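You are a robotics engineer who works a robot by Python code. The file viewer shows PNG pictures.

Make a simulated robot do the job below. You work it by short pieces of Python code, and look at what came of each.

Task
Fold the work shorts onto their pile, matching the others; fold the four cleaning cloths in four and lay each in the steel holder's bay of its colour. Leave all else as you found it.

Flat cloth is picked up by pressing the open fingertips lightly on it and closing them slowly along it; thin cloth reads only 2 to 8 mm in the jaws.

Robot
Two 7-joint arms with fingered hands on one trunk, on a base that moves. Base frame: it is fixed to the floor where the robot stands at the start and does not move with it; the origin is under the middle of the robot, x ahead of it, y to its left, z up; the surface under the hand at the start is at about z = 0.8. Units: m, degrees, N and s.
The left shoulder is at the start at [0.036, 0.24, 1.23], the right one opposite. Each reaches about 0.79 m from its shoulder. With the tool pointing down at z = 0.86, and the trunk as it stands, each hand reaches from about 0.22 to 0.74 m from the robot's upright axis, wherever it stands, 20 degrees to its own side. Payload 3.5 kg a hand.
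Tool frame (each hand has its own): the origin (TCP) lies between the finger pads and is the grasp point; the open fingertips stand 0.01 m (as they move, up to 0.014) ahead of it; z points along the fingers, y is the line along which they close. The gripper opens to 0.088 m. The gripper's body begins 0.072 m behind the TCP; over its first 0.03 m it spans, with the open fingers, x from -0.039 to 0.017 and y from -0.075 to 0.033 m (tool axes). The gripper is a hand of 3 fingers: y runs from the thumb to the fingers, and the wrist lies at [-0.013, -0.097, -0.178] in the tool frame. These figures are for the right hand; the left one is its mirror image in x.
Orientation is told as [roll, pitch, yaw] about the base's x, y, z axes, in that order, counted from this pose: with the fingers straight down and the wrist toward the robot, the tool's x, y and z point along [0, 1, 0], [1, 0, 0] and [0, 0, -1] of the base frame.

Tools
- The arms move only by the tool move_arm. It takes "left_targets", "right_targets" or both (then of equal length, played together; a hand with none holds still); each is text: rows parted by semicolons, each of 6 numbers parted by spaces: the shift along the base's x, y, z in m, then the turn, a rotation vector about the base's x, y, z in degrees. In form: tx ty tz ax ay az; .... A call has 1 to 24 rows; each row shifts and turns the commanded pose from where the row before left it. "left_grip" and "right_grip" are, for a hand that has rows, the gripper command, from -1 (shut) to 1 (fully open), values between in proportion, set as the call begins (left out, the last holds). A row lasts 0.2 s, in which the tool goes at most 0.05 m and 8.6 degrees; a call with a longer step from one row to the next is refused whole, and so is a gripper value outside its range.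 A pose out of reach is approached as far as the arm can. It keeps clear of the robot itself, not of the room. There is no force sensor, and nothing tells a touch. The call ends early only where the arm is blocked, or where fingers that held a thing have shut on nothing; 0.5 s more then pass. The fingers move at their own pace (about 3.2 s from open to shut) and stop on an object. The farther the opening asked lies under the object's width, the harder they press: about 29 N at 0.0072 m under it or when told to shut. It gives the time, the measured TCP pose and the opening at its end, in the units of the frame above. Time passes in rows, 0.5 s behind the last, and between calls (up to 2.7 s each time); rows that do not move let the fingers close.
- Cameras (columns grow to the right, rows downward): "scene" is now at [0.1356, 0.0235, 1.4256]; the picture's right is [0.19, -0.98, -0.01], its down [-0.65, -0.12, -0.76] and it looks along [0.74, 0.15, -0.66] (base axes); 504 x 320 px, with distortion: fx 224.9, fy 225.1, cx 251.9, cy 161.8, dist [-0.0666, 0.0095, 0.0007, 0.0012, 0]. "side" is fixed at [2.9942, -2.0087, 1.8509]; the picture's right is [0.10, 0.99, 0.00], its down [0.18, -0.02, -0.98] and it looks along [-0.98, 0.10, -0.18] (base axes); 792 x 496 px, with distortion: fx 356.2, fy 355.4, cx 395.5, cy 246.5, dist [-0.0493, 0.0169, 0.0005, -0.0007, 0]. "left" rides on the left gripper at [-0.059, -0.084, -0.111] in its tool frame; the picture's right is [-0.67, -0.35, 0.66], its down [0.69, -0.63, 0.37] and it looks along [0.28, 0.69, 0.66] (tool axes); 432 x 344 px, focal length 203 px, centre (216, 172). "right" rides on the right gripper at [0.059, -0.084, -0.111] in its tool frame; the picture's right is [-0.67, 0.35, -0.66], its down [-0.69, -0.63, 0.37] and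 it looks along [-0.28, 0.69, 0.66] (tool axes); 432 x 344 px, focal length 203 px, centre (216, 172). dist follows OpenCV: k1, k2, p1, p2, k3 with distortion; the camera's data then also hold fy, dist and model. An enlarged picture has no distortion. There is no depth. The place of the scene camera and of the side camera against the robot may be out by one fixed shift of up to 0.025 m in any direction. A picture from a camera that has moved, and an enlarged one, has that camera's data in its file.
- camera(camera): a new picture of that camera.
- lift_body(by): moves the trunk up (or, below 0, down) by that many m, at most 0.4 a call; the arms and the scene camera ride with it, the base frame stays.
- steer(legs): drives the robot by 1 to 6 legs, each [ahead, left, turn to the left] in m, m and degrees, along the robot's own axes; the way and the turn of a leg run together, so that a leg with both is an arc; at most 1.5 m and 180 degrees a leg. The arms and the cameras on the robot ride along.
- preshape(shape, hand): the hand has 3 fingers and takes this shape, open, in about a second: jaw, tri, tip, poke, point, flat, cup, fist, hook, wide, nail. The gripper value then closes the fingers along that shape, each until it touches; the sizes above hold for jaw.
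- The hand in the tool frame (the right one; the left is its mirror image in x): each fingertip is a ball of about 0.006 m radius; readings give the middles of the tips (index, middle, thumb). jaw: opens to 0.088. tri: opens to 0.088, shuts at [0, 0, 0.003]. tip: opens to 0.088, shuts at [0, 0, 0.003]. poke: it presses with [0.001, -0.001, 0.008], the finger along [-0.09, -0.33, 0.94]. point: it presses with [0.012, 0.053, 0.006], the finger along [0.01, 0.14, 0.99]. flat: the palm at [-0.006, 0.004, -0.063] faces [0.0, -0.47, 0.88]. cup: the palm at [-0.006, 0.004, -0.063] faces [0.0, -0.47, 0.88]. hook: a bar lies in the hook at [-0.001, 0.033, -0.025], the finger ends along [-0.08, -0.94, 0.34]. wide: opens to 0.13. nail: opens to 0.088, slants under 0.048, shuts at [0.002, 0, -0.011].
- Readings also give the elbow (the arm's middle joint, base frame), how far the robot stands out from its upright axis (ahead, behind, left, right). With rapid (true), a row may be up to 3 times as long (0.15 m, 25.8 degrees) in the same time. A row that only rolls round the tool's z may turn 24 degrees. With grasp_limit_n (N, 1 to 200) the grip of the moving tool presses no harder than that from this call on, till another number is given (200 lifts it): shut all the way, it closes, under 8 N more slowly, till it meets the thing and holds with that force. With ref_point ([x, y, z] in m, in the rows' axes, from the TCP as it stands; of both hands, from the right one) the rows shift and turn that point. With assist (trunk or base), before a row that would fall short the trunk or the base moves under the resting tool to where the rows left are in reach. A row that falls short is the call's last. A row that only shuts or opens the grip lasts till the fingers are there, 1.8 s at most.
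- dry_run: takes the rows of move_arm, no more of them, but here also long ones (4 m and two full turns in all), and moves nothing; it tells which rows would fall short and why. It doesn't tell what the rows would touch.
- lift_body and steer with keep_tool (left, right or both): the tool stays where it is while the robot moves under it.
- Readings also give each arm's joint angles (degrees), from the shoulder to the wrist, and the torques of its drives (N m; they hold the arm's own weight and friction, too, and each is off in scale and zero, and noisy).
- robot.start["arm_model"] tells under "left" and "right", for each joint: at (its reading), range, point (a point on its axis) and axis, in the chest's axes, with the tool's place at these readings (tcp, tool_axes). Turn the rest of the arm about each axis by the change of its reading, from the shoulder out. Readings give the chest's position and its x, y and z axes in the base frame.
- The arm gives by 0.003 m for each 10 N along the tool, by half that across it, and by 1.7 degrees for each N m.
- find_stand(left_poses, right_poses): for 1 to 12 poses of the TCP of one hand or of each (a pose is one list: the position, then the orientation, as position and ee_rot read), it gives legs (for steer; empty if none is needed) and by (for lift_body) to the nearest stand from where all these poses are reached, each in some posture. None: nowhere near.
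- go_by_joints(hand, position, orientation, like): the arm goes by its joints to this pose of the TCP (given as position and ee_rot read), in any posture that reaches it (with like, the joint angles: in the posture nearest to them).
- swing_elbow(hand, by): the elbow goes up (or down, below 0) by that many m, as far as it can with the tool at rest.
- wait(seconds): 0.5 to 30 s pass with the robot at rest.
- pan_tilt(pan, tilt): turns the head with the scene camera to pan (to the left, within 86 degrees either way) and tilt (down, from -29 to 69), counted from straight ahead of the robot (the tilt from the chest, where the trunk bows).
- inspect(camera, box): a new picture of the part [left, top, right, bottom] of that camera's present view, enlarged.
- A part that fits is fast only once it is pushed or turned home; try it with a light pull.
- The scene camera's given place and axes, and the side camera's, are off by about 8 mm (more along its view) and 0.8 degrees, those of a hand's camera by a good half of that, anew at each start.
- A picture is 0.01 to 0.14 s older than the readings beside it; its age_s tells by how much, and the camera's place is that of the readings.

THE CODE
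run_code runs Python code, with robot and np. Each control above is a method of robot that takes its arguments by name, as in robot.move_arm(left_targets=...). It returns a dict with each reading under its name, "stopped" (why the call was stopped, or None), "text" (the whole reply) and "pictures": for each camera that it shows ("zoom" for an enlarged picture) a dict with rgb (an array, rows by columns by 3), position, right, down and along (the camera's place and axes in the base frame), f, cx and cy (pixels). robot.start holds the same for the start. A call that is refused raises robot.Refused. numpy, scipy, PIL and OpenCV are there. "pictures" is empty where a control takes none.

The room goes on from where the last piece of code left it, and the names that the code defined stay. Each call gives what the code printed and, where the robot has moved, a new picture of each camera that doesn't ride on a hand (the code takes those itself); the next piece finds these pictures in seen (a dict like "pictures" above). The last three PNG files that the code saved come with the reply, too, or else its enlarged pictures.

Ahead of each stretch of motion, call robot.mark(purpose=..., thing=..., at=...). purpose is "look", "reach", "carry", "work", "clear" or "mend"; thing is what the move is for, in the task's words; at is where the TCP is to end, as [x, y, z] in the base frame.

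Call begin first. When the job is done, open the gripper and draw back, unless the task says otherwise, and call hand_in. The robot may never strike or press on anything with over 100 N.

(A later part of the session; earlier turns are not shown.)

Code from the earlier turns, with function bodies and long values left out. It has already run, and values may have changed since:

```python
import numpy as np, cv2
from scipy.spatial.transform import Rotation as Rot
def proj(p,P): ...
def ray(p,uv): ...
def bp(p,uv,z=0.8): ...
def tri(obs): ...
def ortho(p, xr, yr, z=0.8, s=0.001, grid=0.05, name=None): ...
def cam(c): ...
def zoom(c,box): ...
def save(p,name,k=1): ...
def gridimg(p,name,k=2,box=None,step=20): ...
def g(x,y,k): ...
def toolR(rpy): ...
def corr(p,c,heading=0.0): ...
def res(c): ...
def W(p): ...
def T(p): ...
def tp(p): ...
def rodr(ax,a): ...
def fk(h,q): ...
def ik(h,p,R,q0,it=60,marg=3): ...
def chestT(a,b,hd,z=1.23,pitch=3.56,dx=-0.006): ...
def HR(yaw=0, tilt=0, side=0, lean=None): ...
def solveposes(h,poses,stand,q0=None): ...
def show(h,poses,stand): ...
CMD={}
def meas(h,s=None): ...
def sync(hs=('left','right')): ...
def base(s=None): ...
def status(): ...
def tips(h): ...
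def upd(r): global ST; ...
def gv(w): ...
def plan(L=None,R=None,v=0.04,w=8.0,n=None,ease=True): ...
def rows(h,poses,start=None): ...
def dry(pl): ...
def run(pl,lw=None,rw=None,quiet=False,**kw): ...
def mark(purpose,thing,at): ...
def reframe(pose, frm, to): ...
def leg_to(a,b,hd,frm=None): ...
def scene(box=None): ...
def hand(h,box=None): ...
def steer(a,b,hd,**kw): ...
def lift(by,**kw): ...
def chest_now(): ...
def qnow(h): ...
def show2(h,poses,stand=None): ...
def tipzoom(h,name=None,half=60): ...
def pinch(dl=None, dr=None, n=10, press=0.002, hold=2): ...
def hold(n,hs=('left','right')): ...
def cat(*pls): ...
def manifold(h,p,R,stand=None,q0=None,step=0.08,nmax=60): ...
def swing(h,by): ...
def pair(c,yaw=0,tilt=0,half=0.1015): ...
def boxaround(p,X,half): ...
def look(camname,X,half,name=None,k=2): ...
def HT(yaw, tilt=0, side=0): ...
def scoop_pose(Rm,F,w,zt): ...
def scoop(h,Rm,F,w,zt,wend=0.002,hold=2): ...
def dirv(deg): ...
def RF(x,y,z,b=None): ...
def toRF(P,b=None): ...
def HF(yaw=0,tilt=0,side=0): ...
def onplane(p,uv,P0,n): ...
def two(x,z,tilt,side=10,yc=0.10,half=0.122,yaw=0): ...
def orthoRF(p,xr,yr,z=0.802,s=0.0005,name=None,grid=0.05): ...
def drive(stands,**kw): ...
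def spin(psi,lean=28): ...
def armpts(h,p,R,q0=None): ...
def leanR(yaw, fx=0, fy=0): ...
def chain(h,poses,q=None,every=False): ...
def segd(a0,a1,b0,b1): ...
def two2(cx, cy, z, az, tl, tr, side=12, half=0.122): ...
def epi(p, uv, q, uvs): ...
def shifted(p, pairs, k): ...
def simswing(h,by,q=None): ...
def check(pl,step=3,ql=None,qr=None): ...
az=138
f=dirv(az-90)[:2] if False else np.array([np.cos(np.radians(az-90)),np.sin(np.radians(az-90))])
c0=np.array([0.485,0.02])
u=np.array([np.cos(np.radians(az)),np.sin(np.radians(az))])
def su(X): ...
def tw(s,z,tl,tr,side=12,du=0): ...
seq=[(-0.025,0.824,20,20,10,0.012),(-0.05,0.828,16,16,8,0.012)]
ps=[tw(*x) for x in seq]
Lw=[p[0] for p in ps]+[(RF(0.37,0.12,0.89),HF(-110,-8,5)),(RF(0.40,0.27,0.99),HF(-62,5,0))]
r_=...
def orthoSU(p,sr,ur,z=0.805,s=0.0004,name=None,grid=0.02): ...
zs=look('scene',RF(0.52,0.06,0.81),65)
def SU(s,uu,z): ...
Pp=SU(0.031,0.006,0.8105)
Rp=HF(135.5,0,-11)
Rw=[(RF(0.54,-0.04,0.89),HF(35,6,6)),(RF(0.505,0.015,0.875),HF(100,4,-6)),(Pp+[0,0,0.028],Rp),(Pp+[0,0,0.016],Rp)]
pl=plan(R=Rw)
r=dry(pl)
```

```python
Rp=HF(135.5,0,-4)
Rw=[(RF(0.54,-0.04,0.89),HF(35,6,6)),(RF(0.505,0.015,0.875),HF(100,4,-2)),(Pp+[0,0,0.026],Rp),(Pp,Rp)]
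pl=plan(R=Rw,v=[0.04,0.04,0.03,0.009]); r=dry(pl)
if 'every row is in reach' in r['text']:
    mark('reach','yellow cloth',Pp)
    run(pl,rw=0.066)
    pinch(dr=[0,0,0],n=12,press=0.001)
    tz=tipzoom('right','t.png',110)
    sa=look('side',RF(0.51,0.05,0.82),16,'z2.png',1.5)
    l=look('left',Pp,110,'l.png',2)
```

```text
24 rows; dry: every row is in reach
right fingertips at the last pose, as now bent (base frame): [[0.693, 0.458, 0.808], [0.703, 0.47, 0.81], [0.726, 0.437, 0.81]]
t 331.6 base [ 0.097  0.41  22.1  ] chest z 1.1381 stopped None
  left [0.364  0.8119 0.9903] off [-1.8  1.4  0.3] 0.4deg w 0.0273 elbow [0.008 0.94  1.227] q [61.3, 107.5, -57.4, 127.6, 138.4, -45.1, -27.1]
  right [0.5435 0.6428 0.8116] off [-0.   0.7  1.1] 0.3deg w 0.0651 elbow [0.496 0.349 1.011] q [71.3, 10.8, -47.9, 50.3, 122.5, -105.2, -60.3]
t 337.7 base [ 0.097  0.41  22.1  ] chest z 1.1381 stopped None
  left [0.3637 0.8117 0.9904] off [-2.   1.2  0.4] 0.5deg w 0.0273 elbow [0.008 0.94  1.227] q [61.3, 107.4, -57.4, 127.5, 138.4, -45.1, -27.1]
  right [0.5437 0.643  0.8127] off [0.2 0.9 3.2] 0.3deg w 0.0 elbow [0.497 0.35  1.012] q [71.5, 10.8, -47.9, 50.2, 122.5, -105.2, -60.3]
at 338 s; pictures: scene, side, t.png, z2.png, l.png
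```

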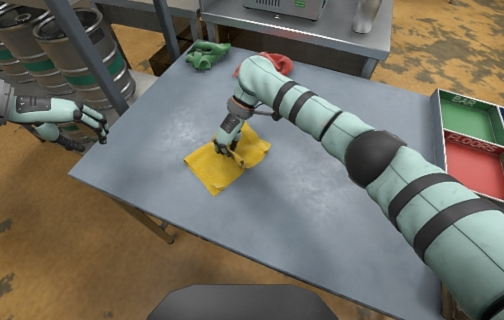

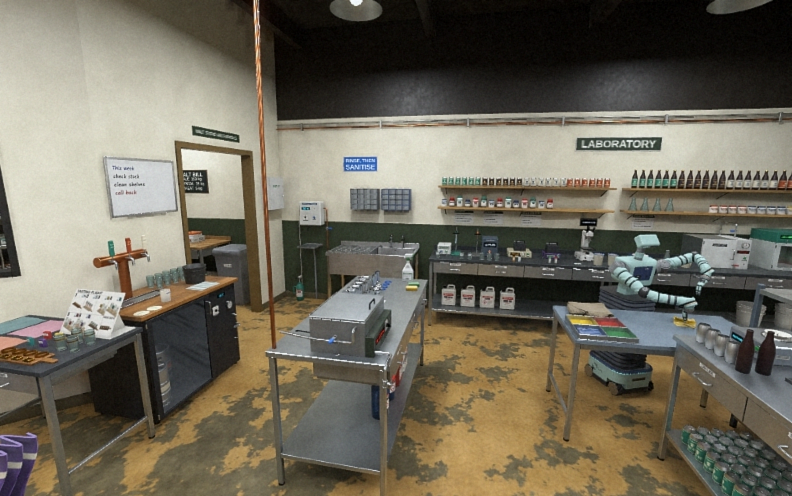

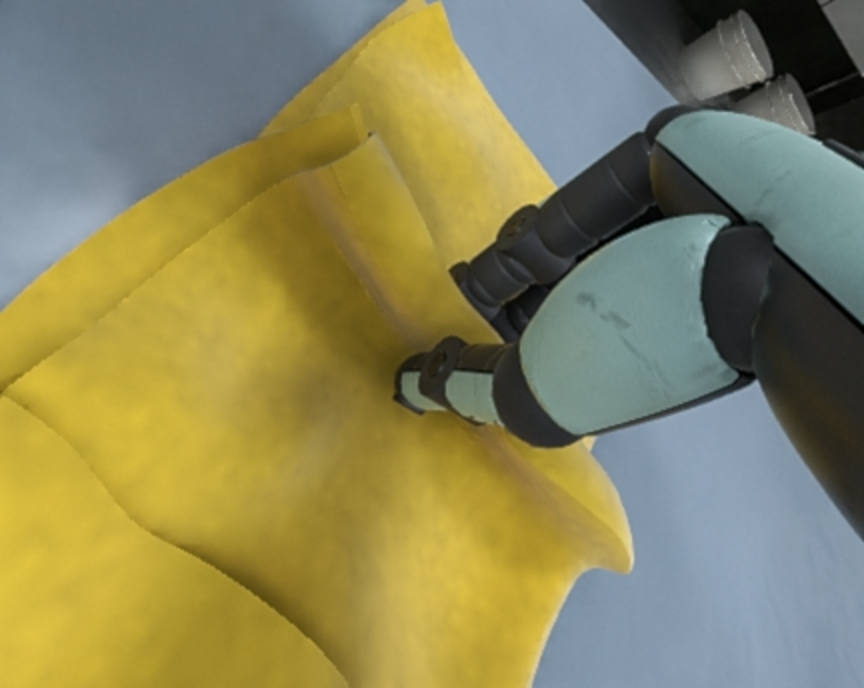

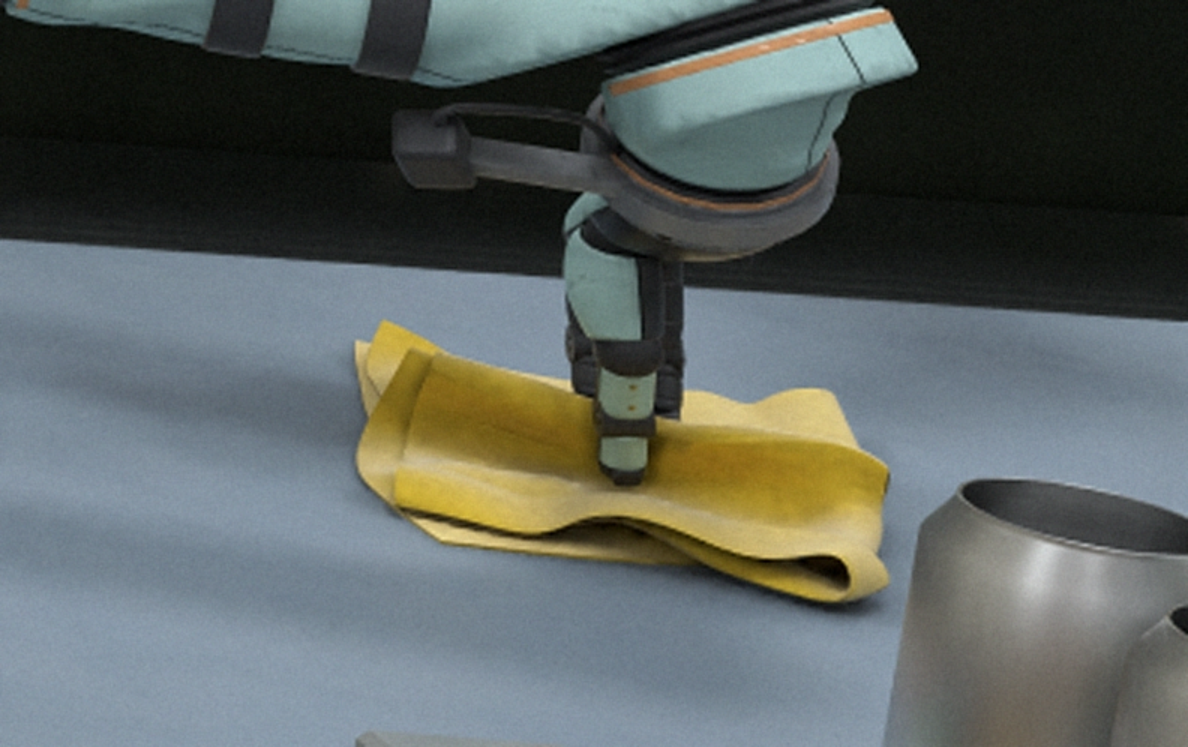

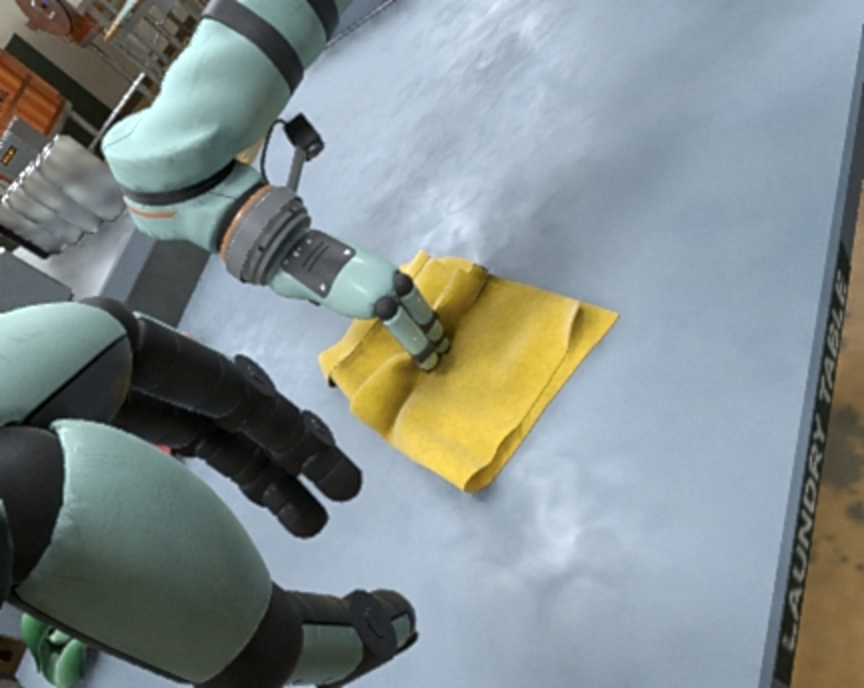

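```python
c,Rc=chest_now()
p,R=CMD['right']
Rw=[(p+[0,0,0.04],R),(p+[0,0,0.135],R),(np.array([0.64,0.54,1.02]),HT(122,8)),(np.array([0.738,0.41,1.03]),HT(90,16))]
pl=plan(R=Rw,v=[0.012,0.022,0.03,0.03]); r=dry(pl); _=check(pl,5)
if 'every row is in reach' in r['text']:
    mark('carry','yellow cloth',[0.741,-0.2,0.835])
    run(pl)
    zs=look('scene',[0.738,0.41,0.96],45,'z.png',2)
    sa=look('side',[0.738,0.41,0.96],20,'z2.png',1.5)
    r_=hand('right'); save(r_,'r.png',2)
```

```text
20 rows; dry: every row is in reach
right fingertips at the last pose, as now bent (base frame): [[0.823, 0.175, 1.028], [0.837, 0.169, 1.028], [0.824, 0.16, 1.025]]
0 d 0.302 arms 0.31 L 0.000 [ 61. 106. -57. 127. 137. -46. -26.] [0.12 0.53 1.22] R 0.000 [  72.   10.  -48.   49.  123. -106.  -61.] [ 0.35 -0.2   1.01]
5 d 0.264 arms 0.27 L 0.000 [ 61. 106. -57. 127. 137. -46. -26.] [0.12 0.53 1.22] R 0.000 [  77.   15.  -47.   58.  131. -111.  -49.] [ 0.36 -0.22  1.05]
10 d 0.292 arms 0.30 L 0.000 [ 61. 106. -57. 127. 137. -46. -26.] [0.12 0.53 1.22] R 0.000 [  81.   28.  -44.   69.  139. -108.  -31.] [ 0.37 -0.28  1.08]
15 d 0.445 arms 0.46 L 0.000 [ 61. 106. -57. 127. 137. -46. -26.] [0.12 0.53 1.22] R 0.000 [ 72.  48. -34.  75. 137. -98. -22.] [ 0.33 -0.39  1.09]
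19 d 0.548 arms 0.57 L 0.000 [ 61. 106. -57. 127. 137. -46. -26.] [0.12 0.53 1.22] R 0.000 [ 62.  59. -26.  76. 133. -87. -21.] [ 0.29 -0.44  1.08]
t 342.8 base [ 0.097  0.41  22.1  ] chest z 1.1381 stopped None
  left [0.3644 0.8111 0.9905] off [-1.4  0.6  0.5] 0.4deg w 0.0273 elbow [0.008 0.94  1.227] q [61.2, 107.5, -57.4, 127.5, 138.5, -45.1, -27.3]
  right [0.7372 0.4101 1.031 ] off [-0.8  0.1  1. ] 0.3deg w 0.0 elbow [0.529 0.104 1.083] q [62.1, 59.2, -25.7, 77.3, 133.0, -87.4, -20.2]
at 343 s; pictures: scene, side, z.png, z2.png, r.png
```

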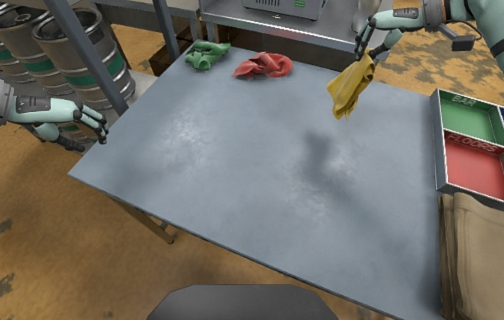

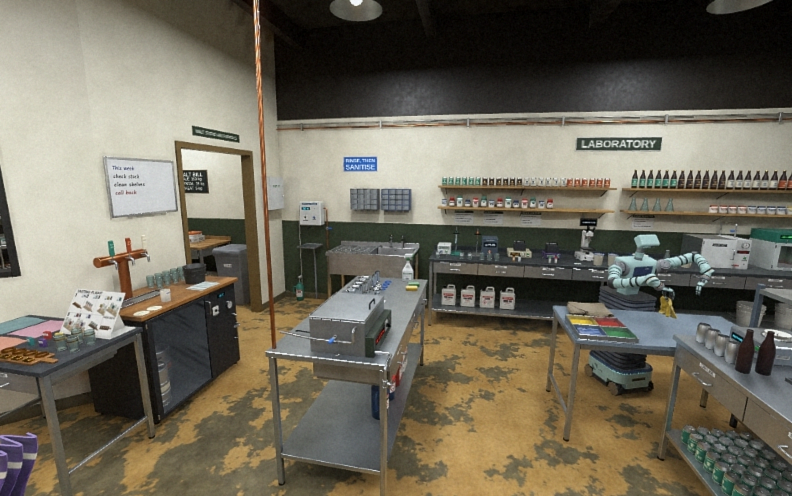

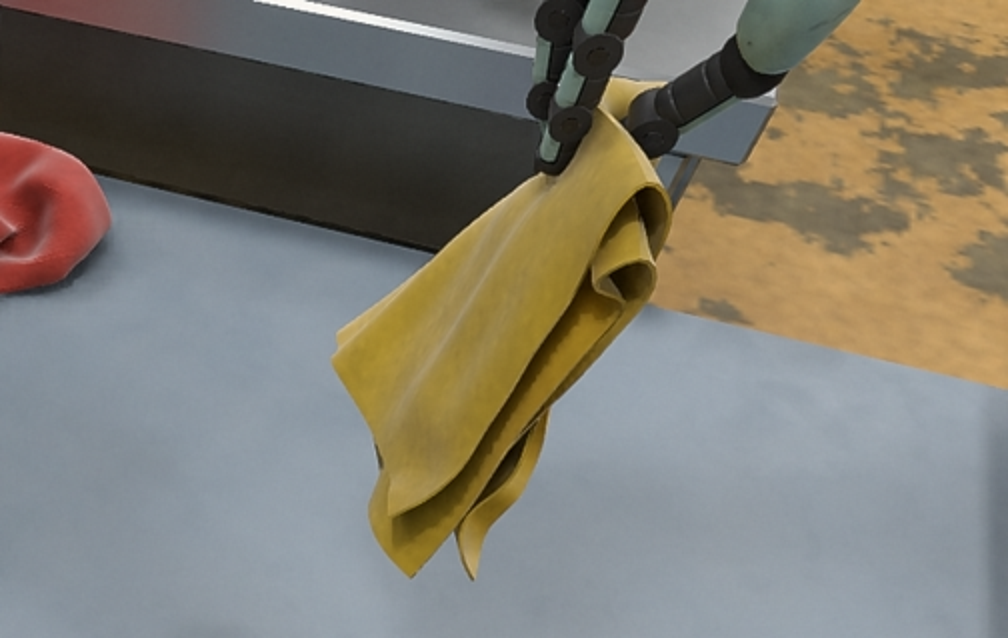

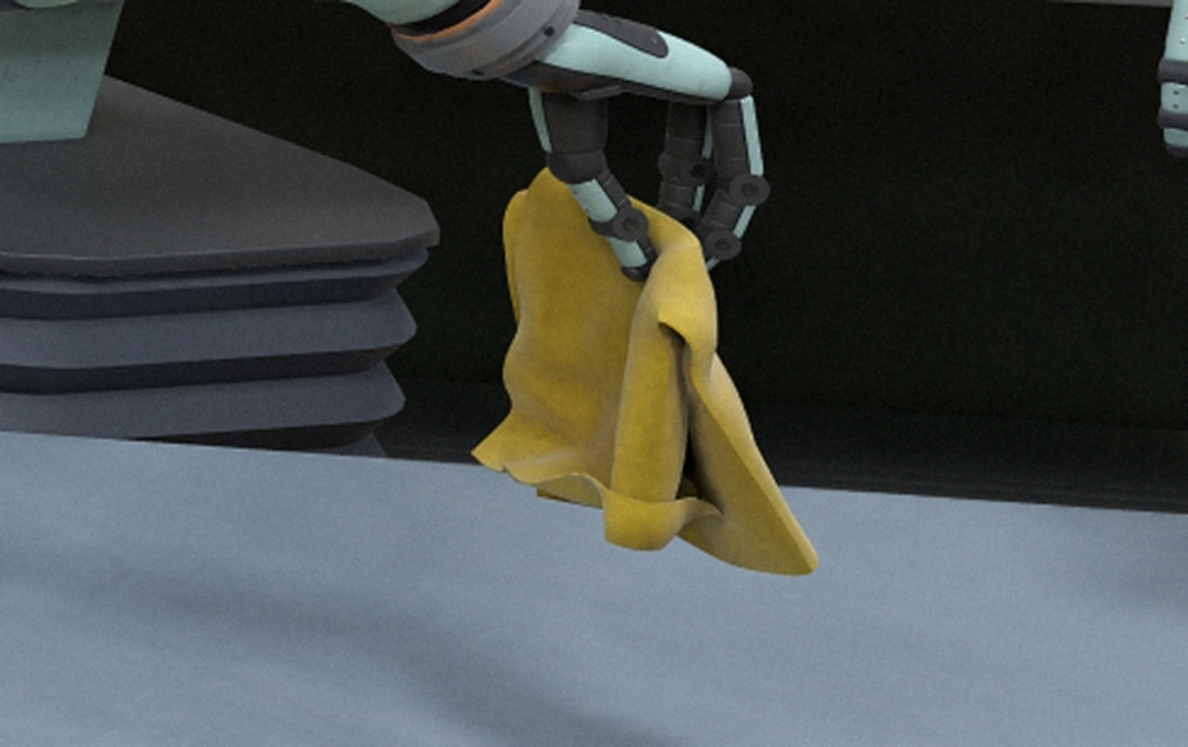

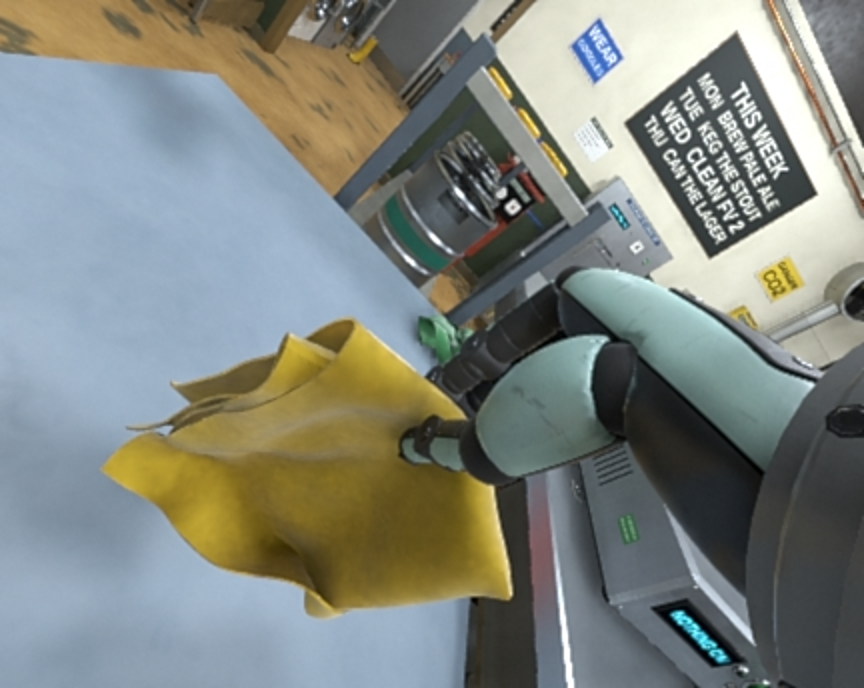

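```python
drive([(0.095,0.05,22)])
zs=look('scene',[0.741,-0.07,0.88],70,'z.png',2)
sa=look('side',[0.741,-0.07,0.9],30,'z2.png',1.5)
ortho(scene(),(0.55,1.08),(-0.33,0.2),z=0.845,s=0.0006,name='o.png')
```

```text
t 346.1 base [ 0.094  0.057 21.9  ] chest z 1.1381 stopped None
  left [0.3609 0.4561 0.9904] off [0. 0. 0.] 0.0deg w 0.0273 elbow [0.005 0.587 1.227] q [61.2, 107.4, -57.4, 127.5, 138.5, -45.1, -27.3]
  right [0.7321 0.0539 1.031 ] off [0. 0. 0.] 0.0deg w 0.0 elbow [ 0.523 -0.25   1.083] q [62.1, 59.1, -25.6, 77.0, 133.3, -87.5, -20.3]
at 348 s; pictures: scene, side, z.png, z2.png, o.png
```

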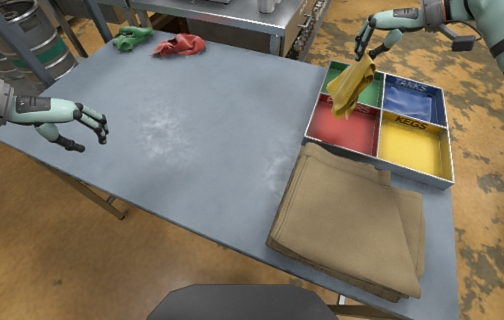

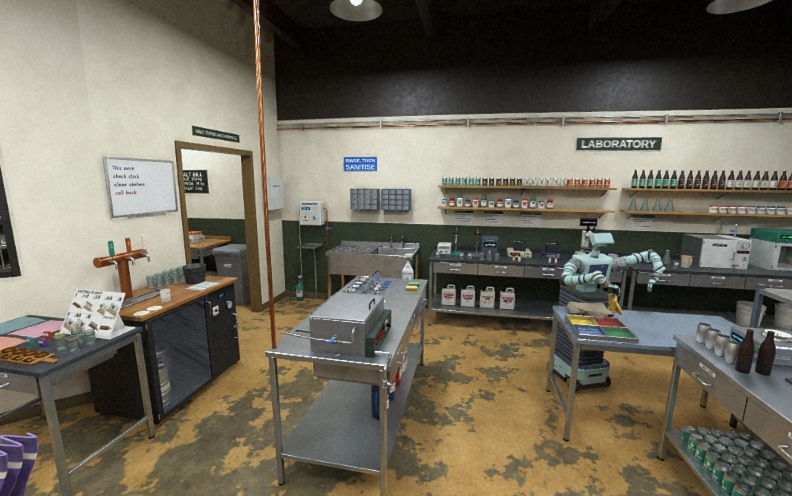

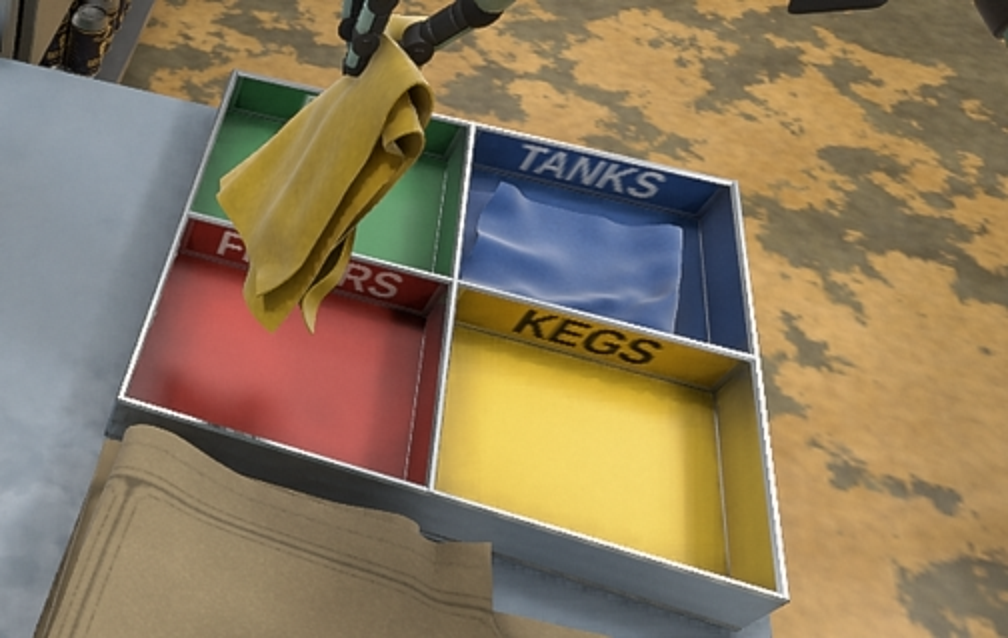

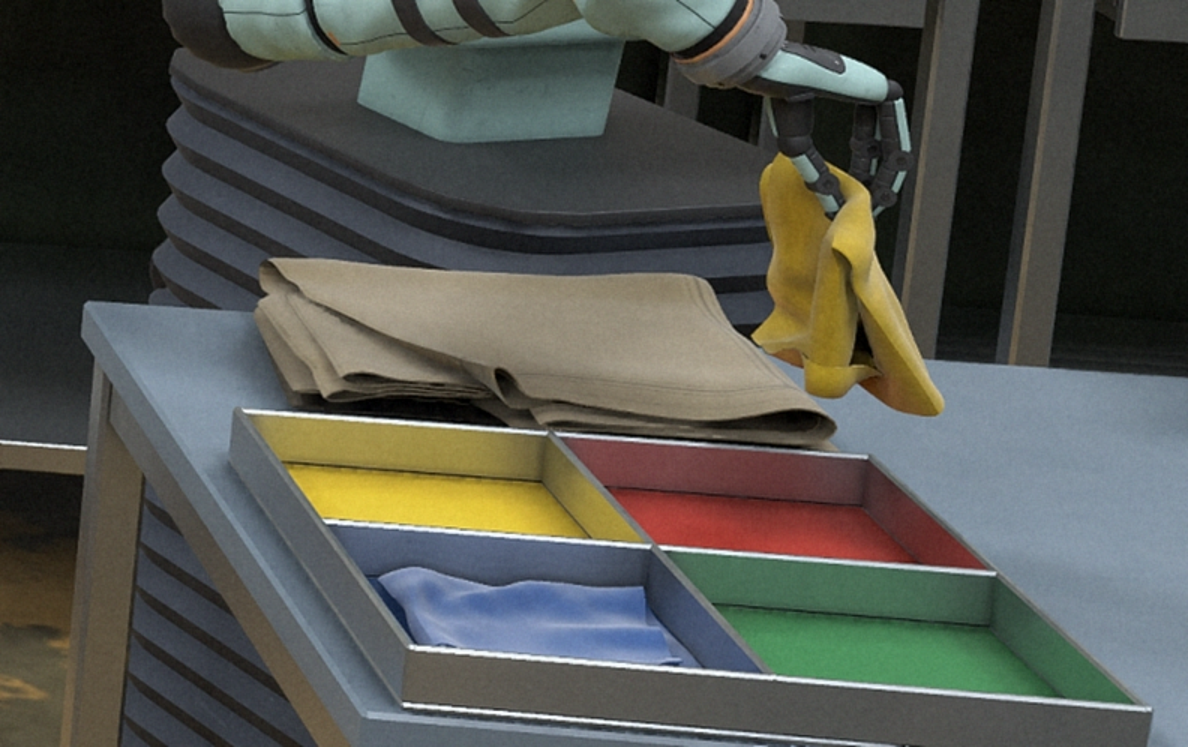

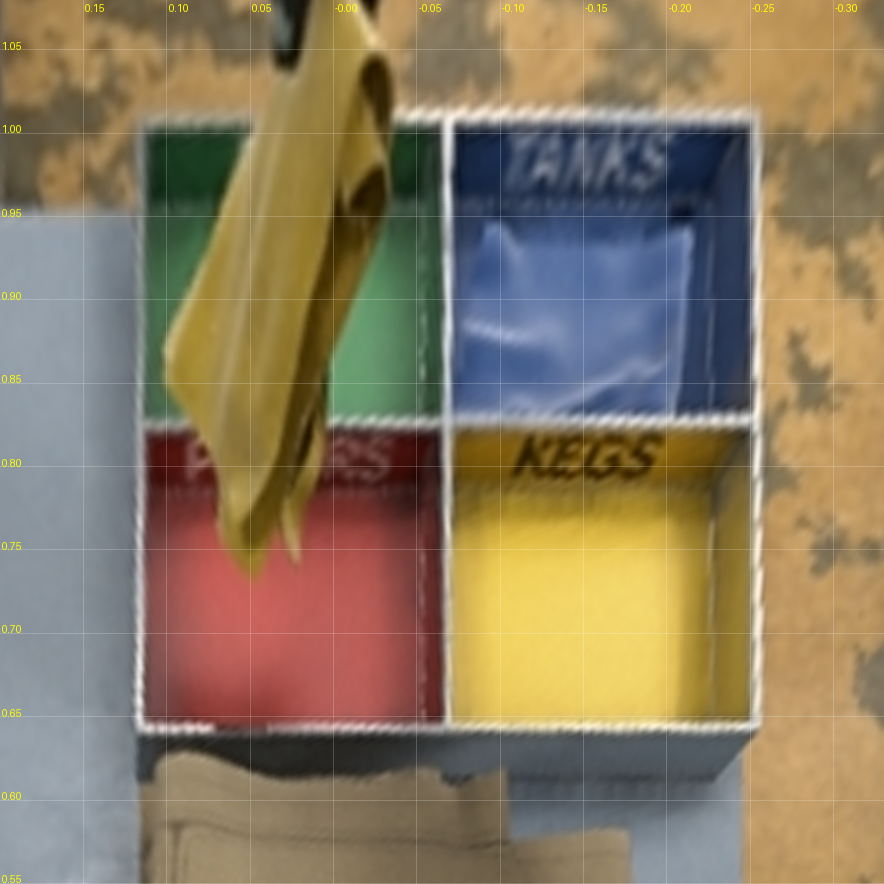

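```python
r_=hand('right'); P0=meas('right')[0]
tr=tips('right'); print('side',[((proj(sa,t)+.5)*1.5).round() for t in tr],'scene',[((proj(zs,t)+.5)*2).round() for t in tr])
os_=g(832,207,1.5)-proj(sa,tr[2])
for n,o in [('near top',[(zs,g(420,85,2)),(r_,g(352,320,2))]),('near bottom D',[(zs,g(314,333,2)),(r_,g(126,428,2))]),('near bottom C',[(zs,g(276,332,2)),(r_,g(171,383,2))]),
            ('far top',[(r_,g(511,597,2)),(sa,g(828,240,1.5)-os_)]),('far bottom hem',[(r_,g(318,615,2)),(sa,g(815,397,1.5)-os_)]),('far bottom top half',[(zs,g(218,193,2)),(sa,g(942,410,1.5)-os_)]),('A',[(r_,g(103,469,2)),(sa,g(751,338,1.5)-os_)])]:
    X,e=tri(o); print(n,(X-P0).round(3),e)
c,Rc=chest_now()
def lay_path(a,b0,bf,yaw=90):
    d=bf-b0
    return [(np.array([a,b0,0.965]),HT(yaw,20)),(np.array([a,b0+0.30*d,0.915]),HT(yaw,24)),(np.array([a,b0+0.55*d,0.887]),HT(yaw,28)),(np.array([a,b0+0.78*d,0.866]),HT(yaw,31)),(np.array([a,bf,0.842]),HT(yaw,32))]
_=chain('right',lay_path(0.741,0.0,-0.2))
```

```text
side [array([835., 181.]), array([842., 192.]), array([817., 189.])] scene [array([362.,  67.]), array([368.,  54.]), array([386.,  72.])]
near top [-0.047 -0.017  0.021] [array([-0.1, -1.7]), array([-2.5,  0.7])]
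near bottom D [-0.077 -0.016 -0.098] [array([-4.6, -7.3]), array([-14.4,   4.3])]
near bottom C [-0.081  0.005 -0.095] [array([ -5.8, -11.6]), array([-18.7,   4.5])]
far top [ 0.062 -0.031 -0.008] [array([-1. ,  1.5]), array([ 1.2, -0.9])]
far bottom hem [ 0.048 -0.022 -0.111] [array([-1.5,  1.8]), array([ 2.2, -0.8])]
far bottom top half [ 0.035  0.048 -0.119] [array([-1.6, -1.4]), array([-3.3,  0.3])]
A [-0.068 -0.018 -0.115] [array([-1.9,  1.3]), array([ 1.7, -0.5])]
   right [ 0.579 -0.294  0.965] err 0.000/0.000 [ 50.  59. -19.  73. 137. -87. -35.] el [ 0.25 -0.46  1.04] wr [ 0.53 -0.44  1.1 ]
   right [ 0.557 -0.35   0.915] err 0.000/0.000 [ 41.  59. -14.  66. 144. -90. -47.] el [ 0.22 -0.47  1.02] wr [ 0.51 -0.5   1.04]
   right [ 0.538 -0.396  0.887] err 0.000/0.000 [ 37.  58. -10.  57. 151. -98. -55.] el [ 0.21 -0.47  1.01] wr [ 0.49 -0.56  1.  ]
   right [ 0.521 -0.439  0.866] err 0.000/0.000 [  39.   57.   -9.   43.  158. -109.  -60.] el [ 0.22 -0.47  1.01] wr [ 0.47 -0.61  0.97]
   right [ 0.505 -0.48   0.842] err 0.001/0.001 [  52.   55.   -9.   11.  161. -128.  -67.] el [ 0.27 -0.45  1.04] wr [ 0.45 -0.65  0.94]
at 348 s; pictures: none, as the robot has not moved
```

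```python
def lay_path(a,b0,bf,yaw=90,side=0,tf=32):
    d=bf-b0
    return [(np.array([a,b0,0.965]),HT(yaw,20,side*0.3)),(np.array([a,b0+0.30*d,0.915]),HT(yaw,23,side*0.6)),(np.array([a,b0+0.55*d,0.887]),HT(yaw,tf-4,side*0.8)),(np.array([a,b0+0.78*d,0.866]),HT(yaw,tf-1,side)),(np.array([a,bf,0.842]),HT(yaw,tf,side))]
for sd,tf in ((-8,28),(-12,30)):
    Rw=lay_path(0.746,0.005,-0.197,90,sd,tf); _=chain('right',Rw+[(Rw[-1][0]-[0,0,0.01],Rw[-1][1])])
pl=plan(R=Rw,v=[0.035,0.022,0.02,0.018,0.015]); r=dry(pl)
```

```text
right [ 0.586 -0.292  0.965] err 0.000/0.000 [ 50.  58. -19.  73. 134. -85. -36.] el [ 0.25 -0.46  1.04] wr [ 0.53 -0.43  1.1 ]
   right [ 0.563 -0.348  0.915] err 0.000/0.000 [ 39.  58. -12.  70. 139. -86. -50.] el [ 0.22 -0.47  1.01] wr [ 0.5  -0.49  1.04]
   right [ 0.544 -0.395  0.887] err 0.000/0.000 [ 34.  59.  -8.  64. 143. -90. -58.] el [ 0.2  -0.48  1.01] wr [ 0.48 -0.54  1.01]
   right [ 0.527 -0.438  0.866] err 0.000/0.000 [ 32.  58.  -5.  55. 149. -97. -66.] el [ 0.19 -0.48  1.  ] wr [ 0.46 -0.59  0.98]
   right [ 0.51  -0.479  0.842] err 0.000/0.000 [  35.   58.   -4.   40.  154. -107.  -71.] el [ 0.2  -0.48  1.01] wr [ 0.44 -0.63  0.95]
   right [ 0.51  -0.479  0.832] err 0.000/0.000 [  36.   57.   -5.   37.  154. -108.  -73.] el [ 0.21 -0.47  1.  ] wr [ 0.44 -0.63  0.94]
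   right [ 0.586 -0.292  0.965] err 0.000/0.000 [ 49.  58. -19.  75. 133. -84. -37.] el [ 0.25 -0.46  1.04] wr [ 0.53 -0.43  1.1 ]
   right [ 0.563 -0.348  0.915] err 0.000/0.000 [ 38.  59. -11.  72. 137. -83. -51.] el [ 0.21 -0.47  1.01] wr [ 0.5  -0.49  1.04]
   right [ 0.544 -0.395  0.887] err 0.000/0.000 [ 32.  58.  -5.  66. 143. -88. -61.] el [ 0.19 -0.48  1.  ] wr [ 0.47 -0.54  1.  ]
   right [ 0.527 -0.438  0.866] err 0.000/0.000 [ 29.  57.  -1.  58. 149. -94. -70.] el [ 0.18 -0.48  0.99] wr [ 0.45 -0.59  0.97]
   right [ 0.51  -0.479  0.842] err 0.000/0.000 [  32.   57.   -1.   43.  154. -105.  -75.] el [ 0.19 -0.48  1.  ] wr [ 0.43 -0.63  0.95]
   right [ 0.51  -0.479  0.832] err 0.000/0.000 [  33.   56.   -1.   41.  154. -105.  -77.] el [ 0.2  -0.47  0.99] wr [ 0.43 -0.63  0.94]
17 rows; dry: every row is in reach
right fingertips at the last pose, as now bent (base frame): [[0.649, -0.408, 0.84], [0.663, -0.413, 0.841], [0.653, -0.42, 0.835]]
at 348 s; pictures: scene, side
```

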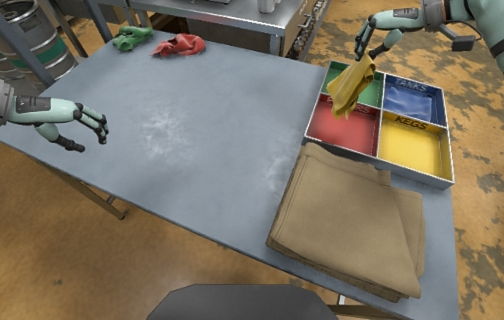

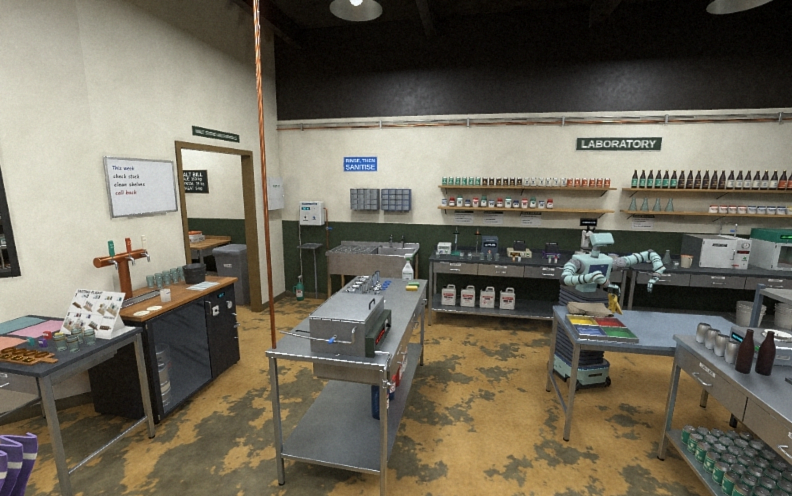

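```python
Rw=lay_path(0.746,0.005,-0.197,90,-8,28)
pl=plan(R=Rw,v=[0.035,0.022,0.02,0.018,0.015])
mark('carry','yellow cloth',Rw[-1][0])
run(pl)
zs=look('scene',[0.741,-0.15,0.83],45,'z.png',2)
sa=look('side',[0.741,-0.15,0.85],20,'z2.png',1.5)
r_=hand('right'); save(r_,'r.png',2)
```

```text
t 351.6 base [ 0.094  0.057 21.9  ] chest z 1.1384 stopped None
  left [0.3609 0.4558 0.9906] off [-0.  -0.3  0.2] 0.0deg w 0.0273 elbow [0.005 0.588 1.227] q [61.2, 107.3, -57.5, 127.4, 138.5, -45.1, -27.3]
  right [ 0.7463 -0.1977  0.8421] off [ 0.3 -0.7  0.1] 0.2deg w 0.0 elbow [ 0.46  -0.298  0.995] q [35.2, 53.7, 7.7, 40.3, 145.4, -113.3, -66.3]
at 352 s; pictures: scene, side, z.png, z2.png, r.png
```

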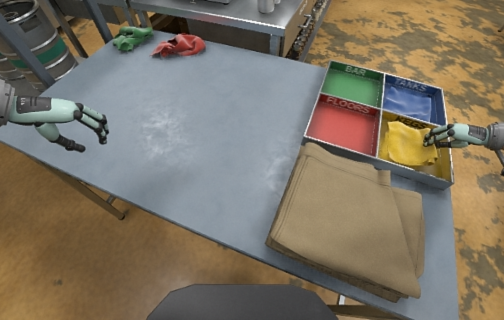

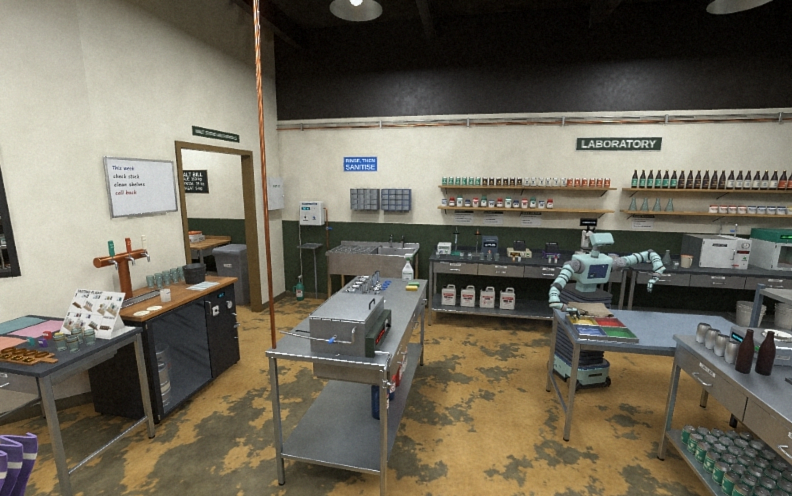

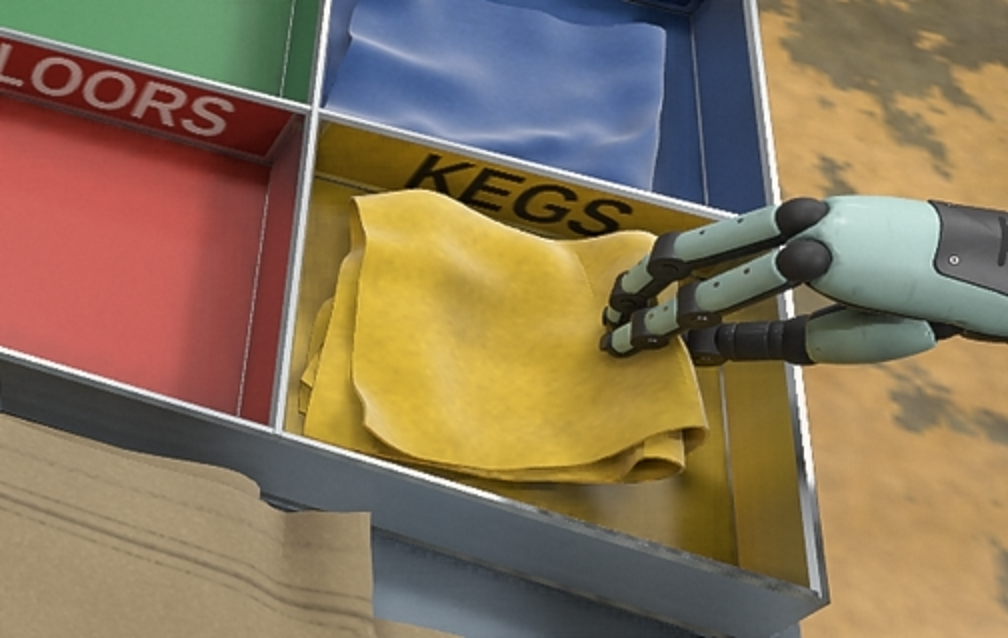

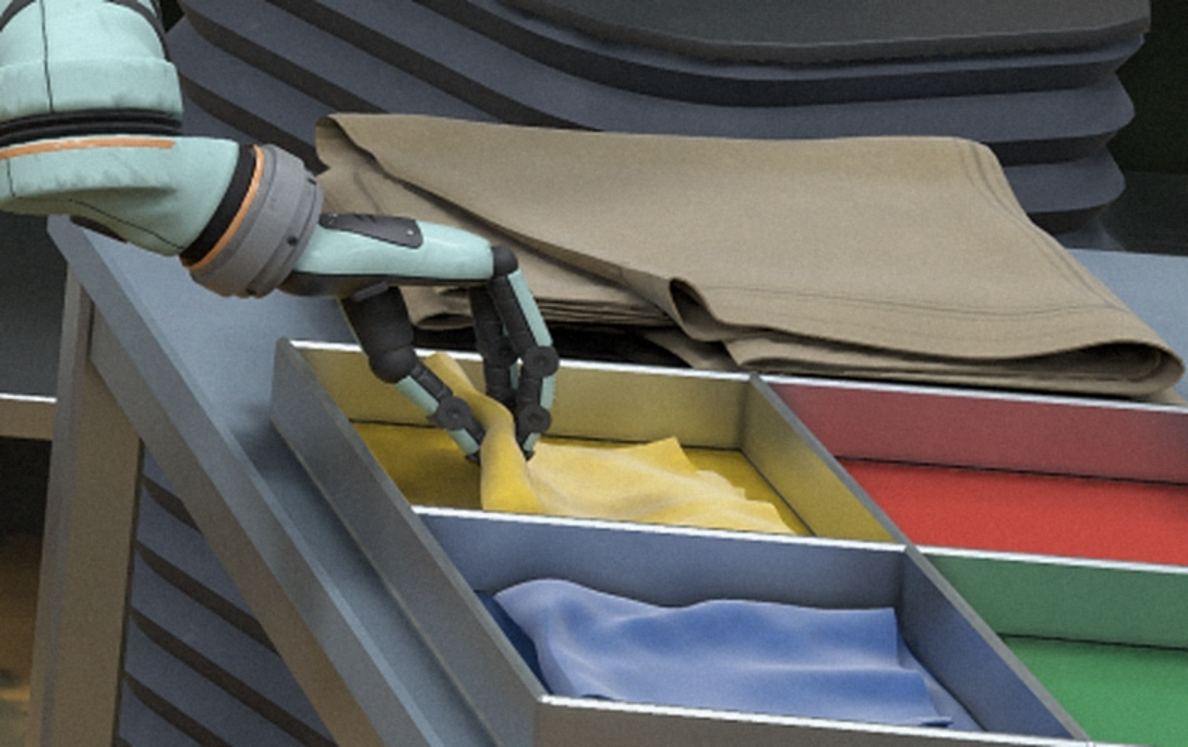

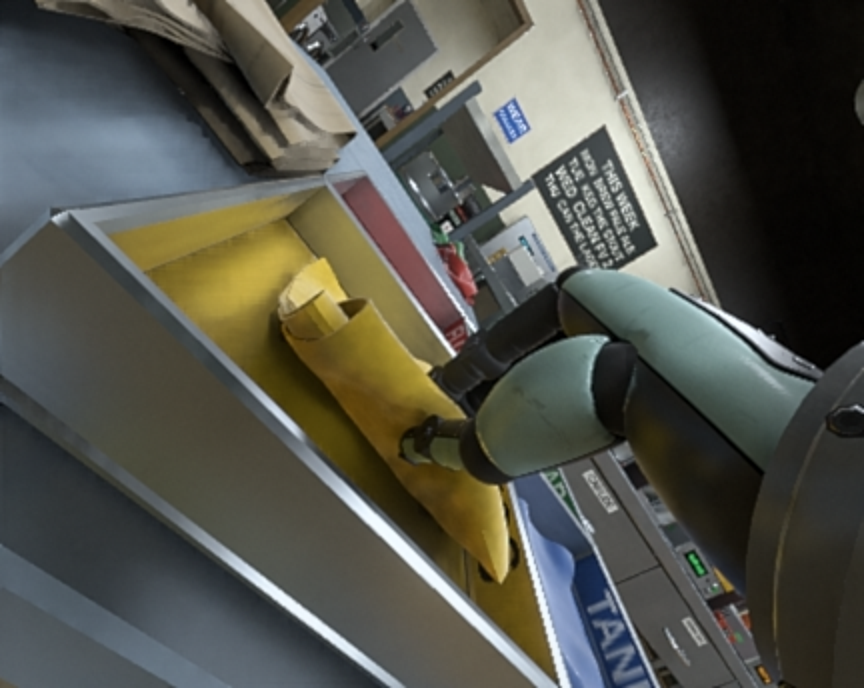

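```python
p,R=CMD['right']
run(plan(R=[(np.array([0.744,-0.202,0.829]),HT(90,30,-6))],v=0.008),quiet=True)
mark('clear','yellow cloth',[0.744,-0.205,0.89])
pl=cat(hold(4,('right',)),plan(R=[(np.array([0.744,-0.212,0.85]),HT(90,24,-6)),(np.array([0.744,-0.21,0.895]),HT(80,10,-6))],v=0.014))
run(pl,rw=0.026)
zs=look('scene',[0.741,-0.15,0.83],45,'z.png',2)
sa=look('side',[0.741,-0.15,0.85],16,'z2.png',1.5)
r_=hand('right'); save(r_,'r.png',2)
```

```text
t 355.6 base [ 0.094  0.057 21.9  ] chest z 1.1382 stopped None
  left [0.3607 0.4559 0.9907] off [-0.2 -0.3  0.3] 0.0deg w 0.0273 elbow [0.005 0.588 1.226] q [61.2, 107.3, -57.4, 127.3, 138.5, -45.2, -27.2]
  right [ 0.7441 -0.2098  0.8954] off [0.1 0.2 0.4] 0.4deg w 0.0275 elbow [ 0.431 -0.341  1.01 ] q [26.2, 61.4, 8.9, 68.9, 128.1, -99.3, -43.4]
at 356 s; pictures: scene, side, z.png, z2.png, r.png
```

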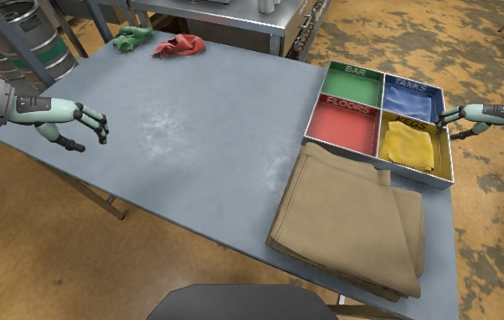

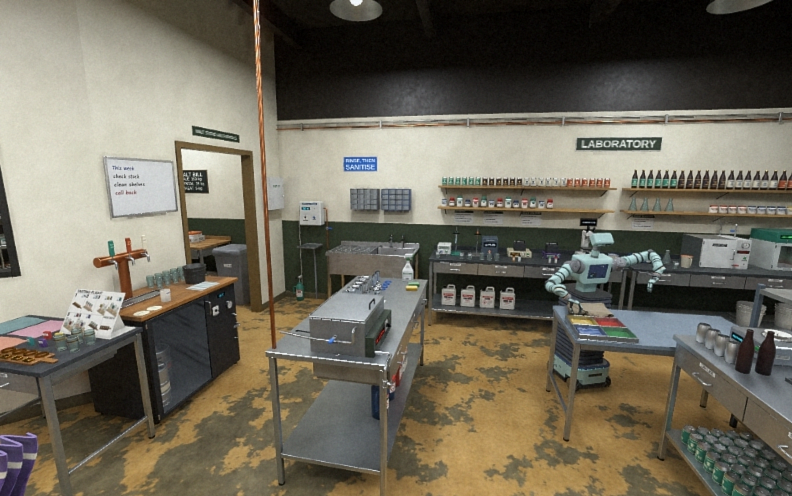

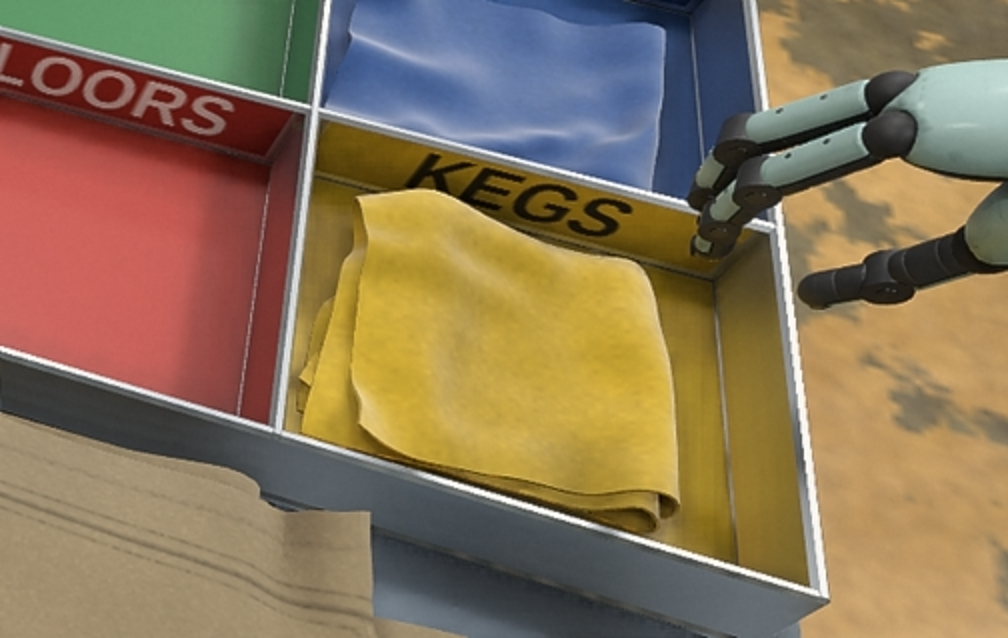

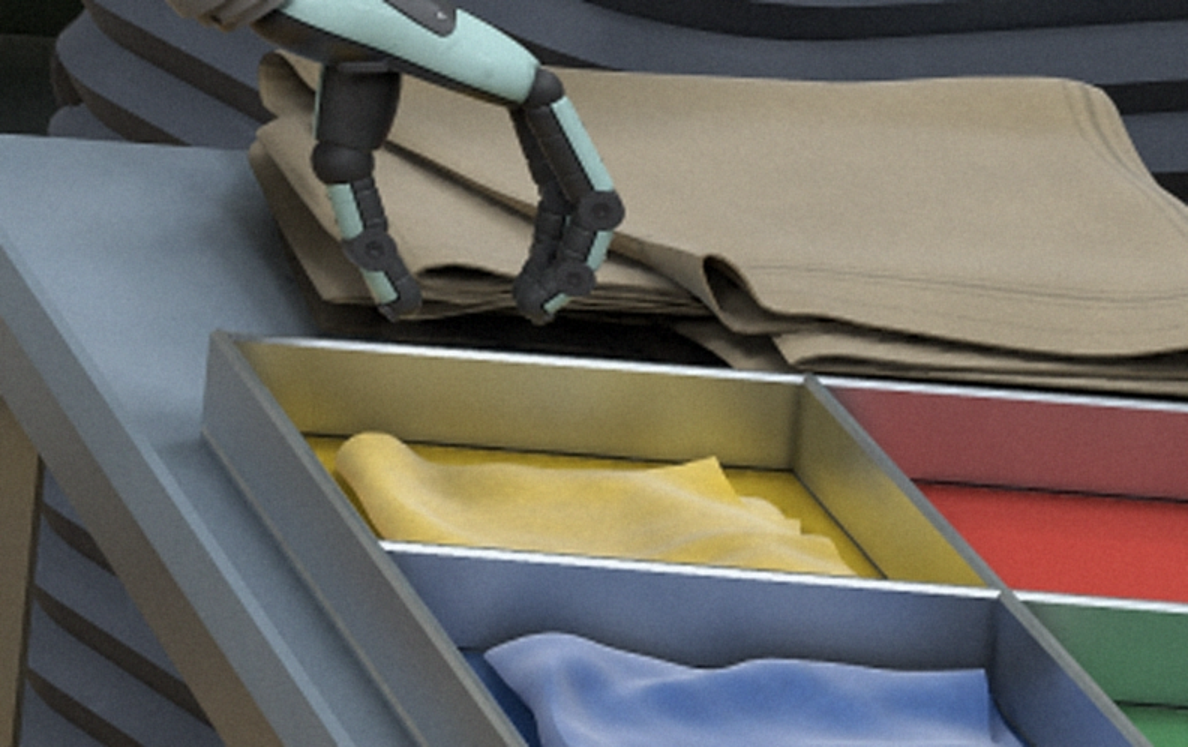

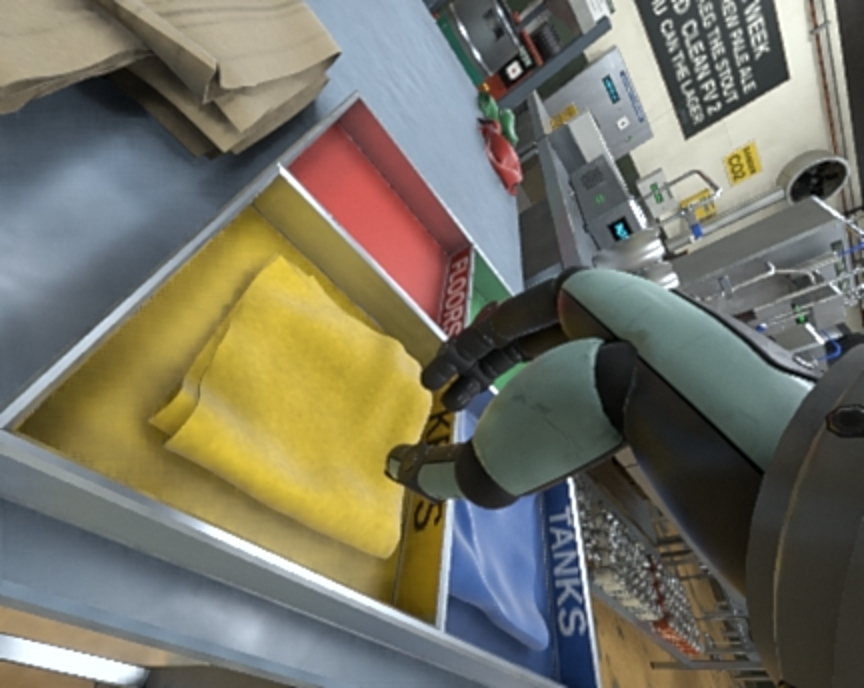

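```python
c,Rc=chest_now()
Rw=[(RF(0.51,-0.42,0.985),HF(42,10,8)),(RF(0.52,-0.20,1.02),HF(5,5,48))]
Lw=[(RF(0.45,0.265,0.99),HF(-54,7,0)),(RF(0.56,0.25,0.98),HF(-39,10,0))]
pl=plan(L=Lw,R=Rw); r=dry(pl); ql,qr=check(pl,4)
b_=(0.095,0.60,-16)
for h,q in (('left',ql),('right',qr)):
    P=fk(h,q)[2]@Rc.T+c; print(h,'elbow there',RF(*toRF(P[3]),b=b_).round(2))
print(RF(0.56,0.25,0.98,b=b_))
```

```text
11 rows; dry: every row is in reach
left fingertips at the last pose, as now bent (base frame): [[0.659, 0.304, 0.98], [0.667, 0.315, 0.98], [0.63, 0.33, 0.974]]
right fingertips at the last pose, as now bent (base frame): [[0.658, -0.126, 1.024], [0.66, -0.135, 1.013], [0.621, -0.135, 1.017]]
0 d 0.760 arms 0.77 L 0.000 [ 61. 105. -58. 126. 137. -45. -25.] [0.12 0.52 1.22] R 0.000 [ 27.  63.   8.  71. 129. -98. -37.] [ 0.17 -0.5   1.02]
4 d 0.645 arms 0.68 L 0.000 [ 66.  95. -59. 117. 122. -44.  -8.] [0.17 0.52 1.19] R 0.000 [ 30.  70.   1.  89. 129. -86.   4.] [ 0.17 -0.51  1.05]
8 d 0.510 arms 0.56 L 0.000 [ 70.  85. -62. 107. 109. -44.   6.] [0.21 0.5  1.17] R 0.000 [ 32.  68.  -8. 106. 112. -63.  43.] [ 0.18 -0.51  1.04]
10 d 0.454 arms 0.51 L 0.000 [ 72.  82. -63. 104. 105. -43.  11.] [0.23 0.49 1.16] R 0.000 [ 35.  66. -15. 113.  98. -56.  64.] [ 0.19 -0.5   1.04]
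left elbow there [0.45 1.01 1.16]
right elbow there [0.14 0.07 1.04]
[0.7022 0.686  0.98  ]
at 356 s; pictures: scene, side
```

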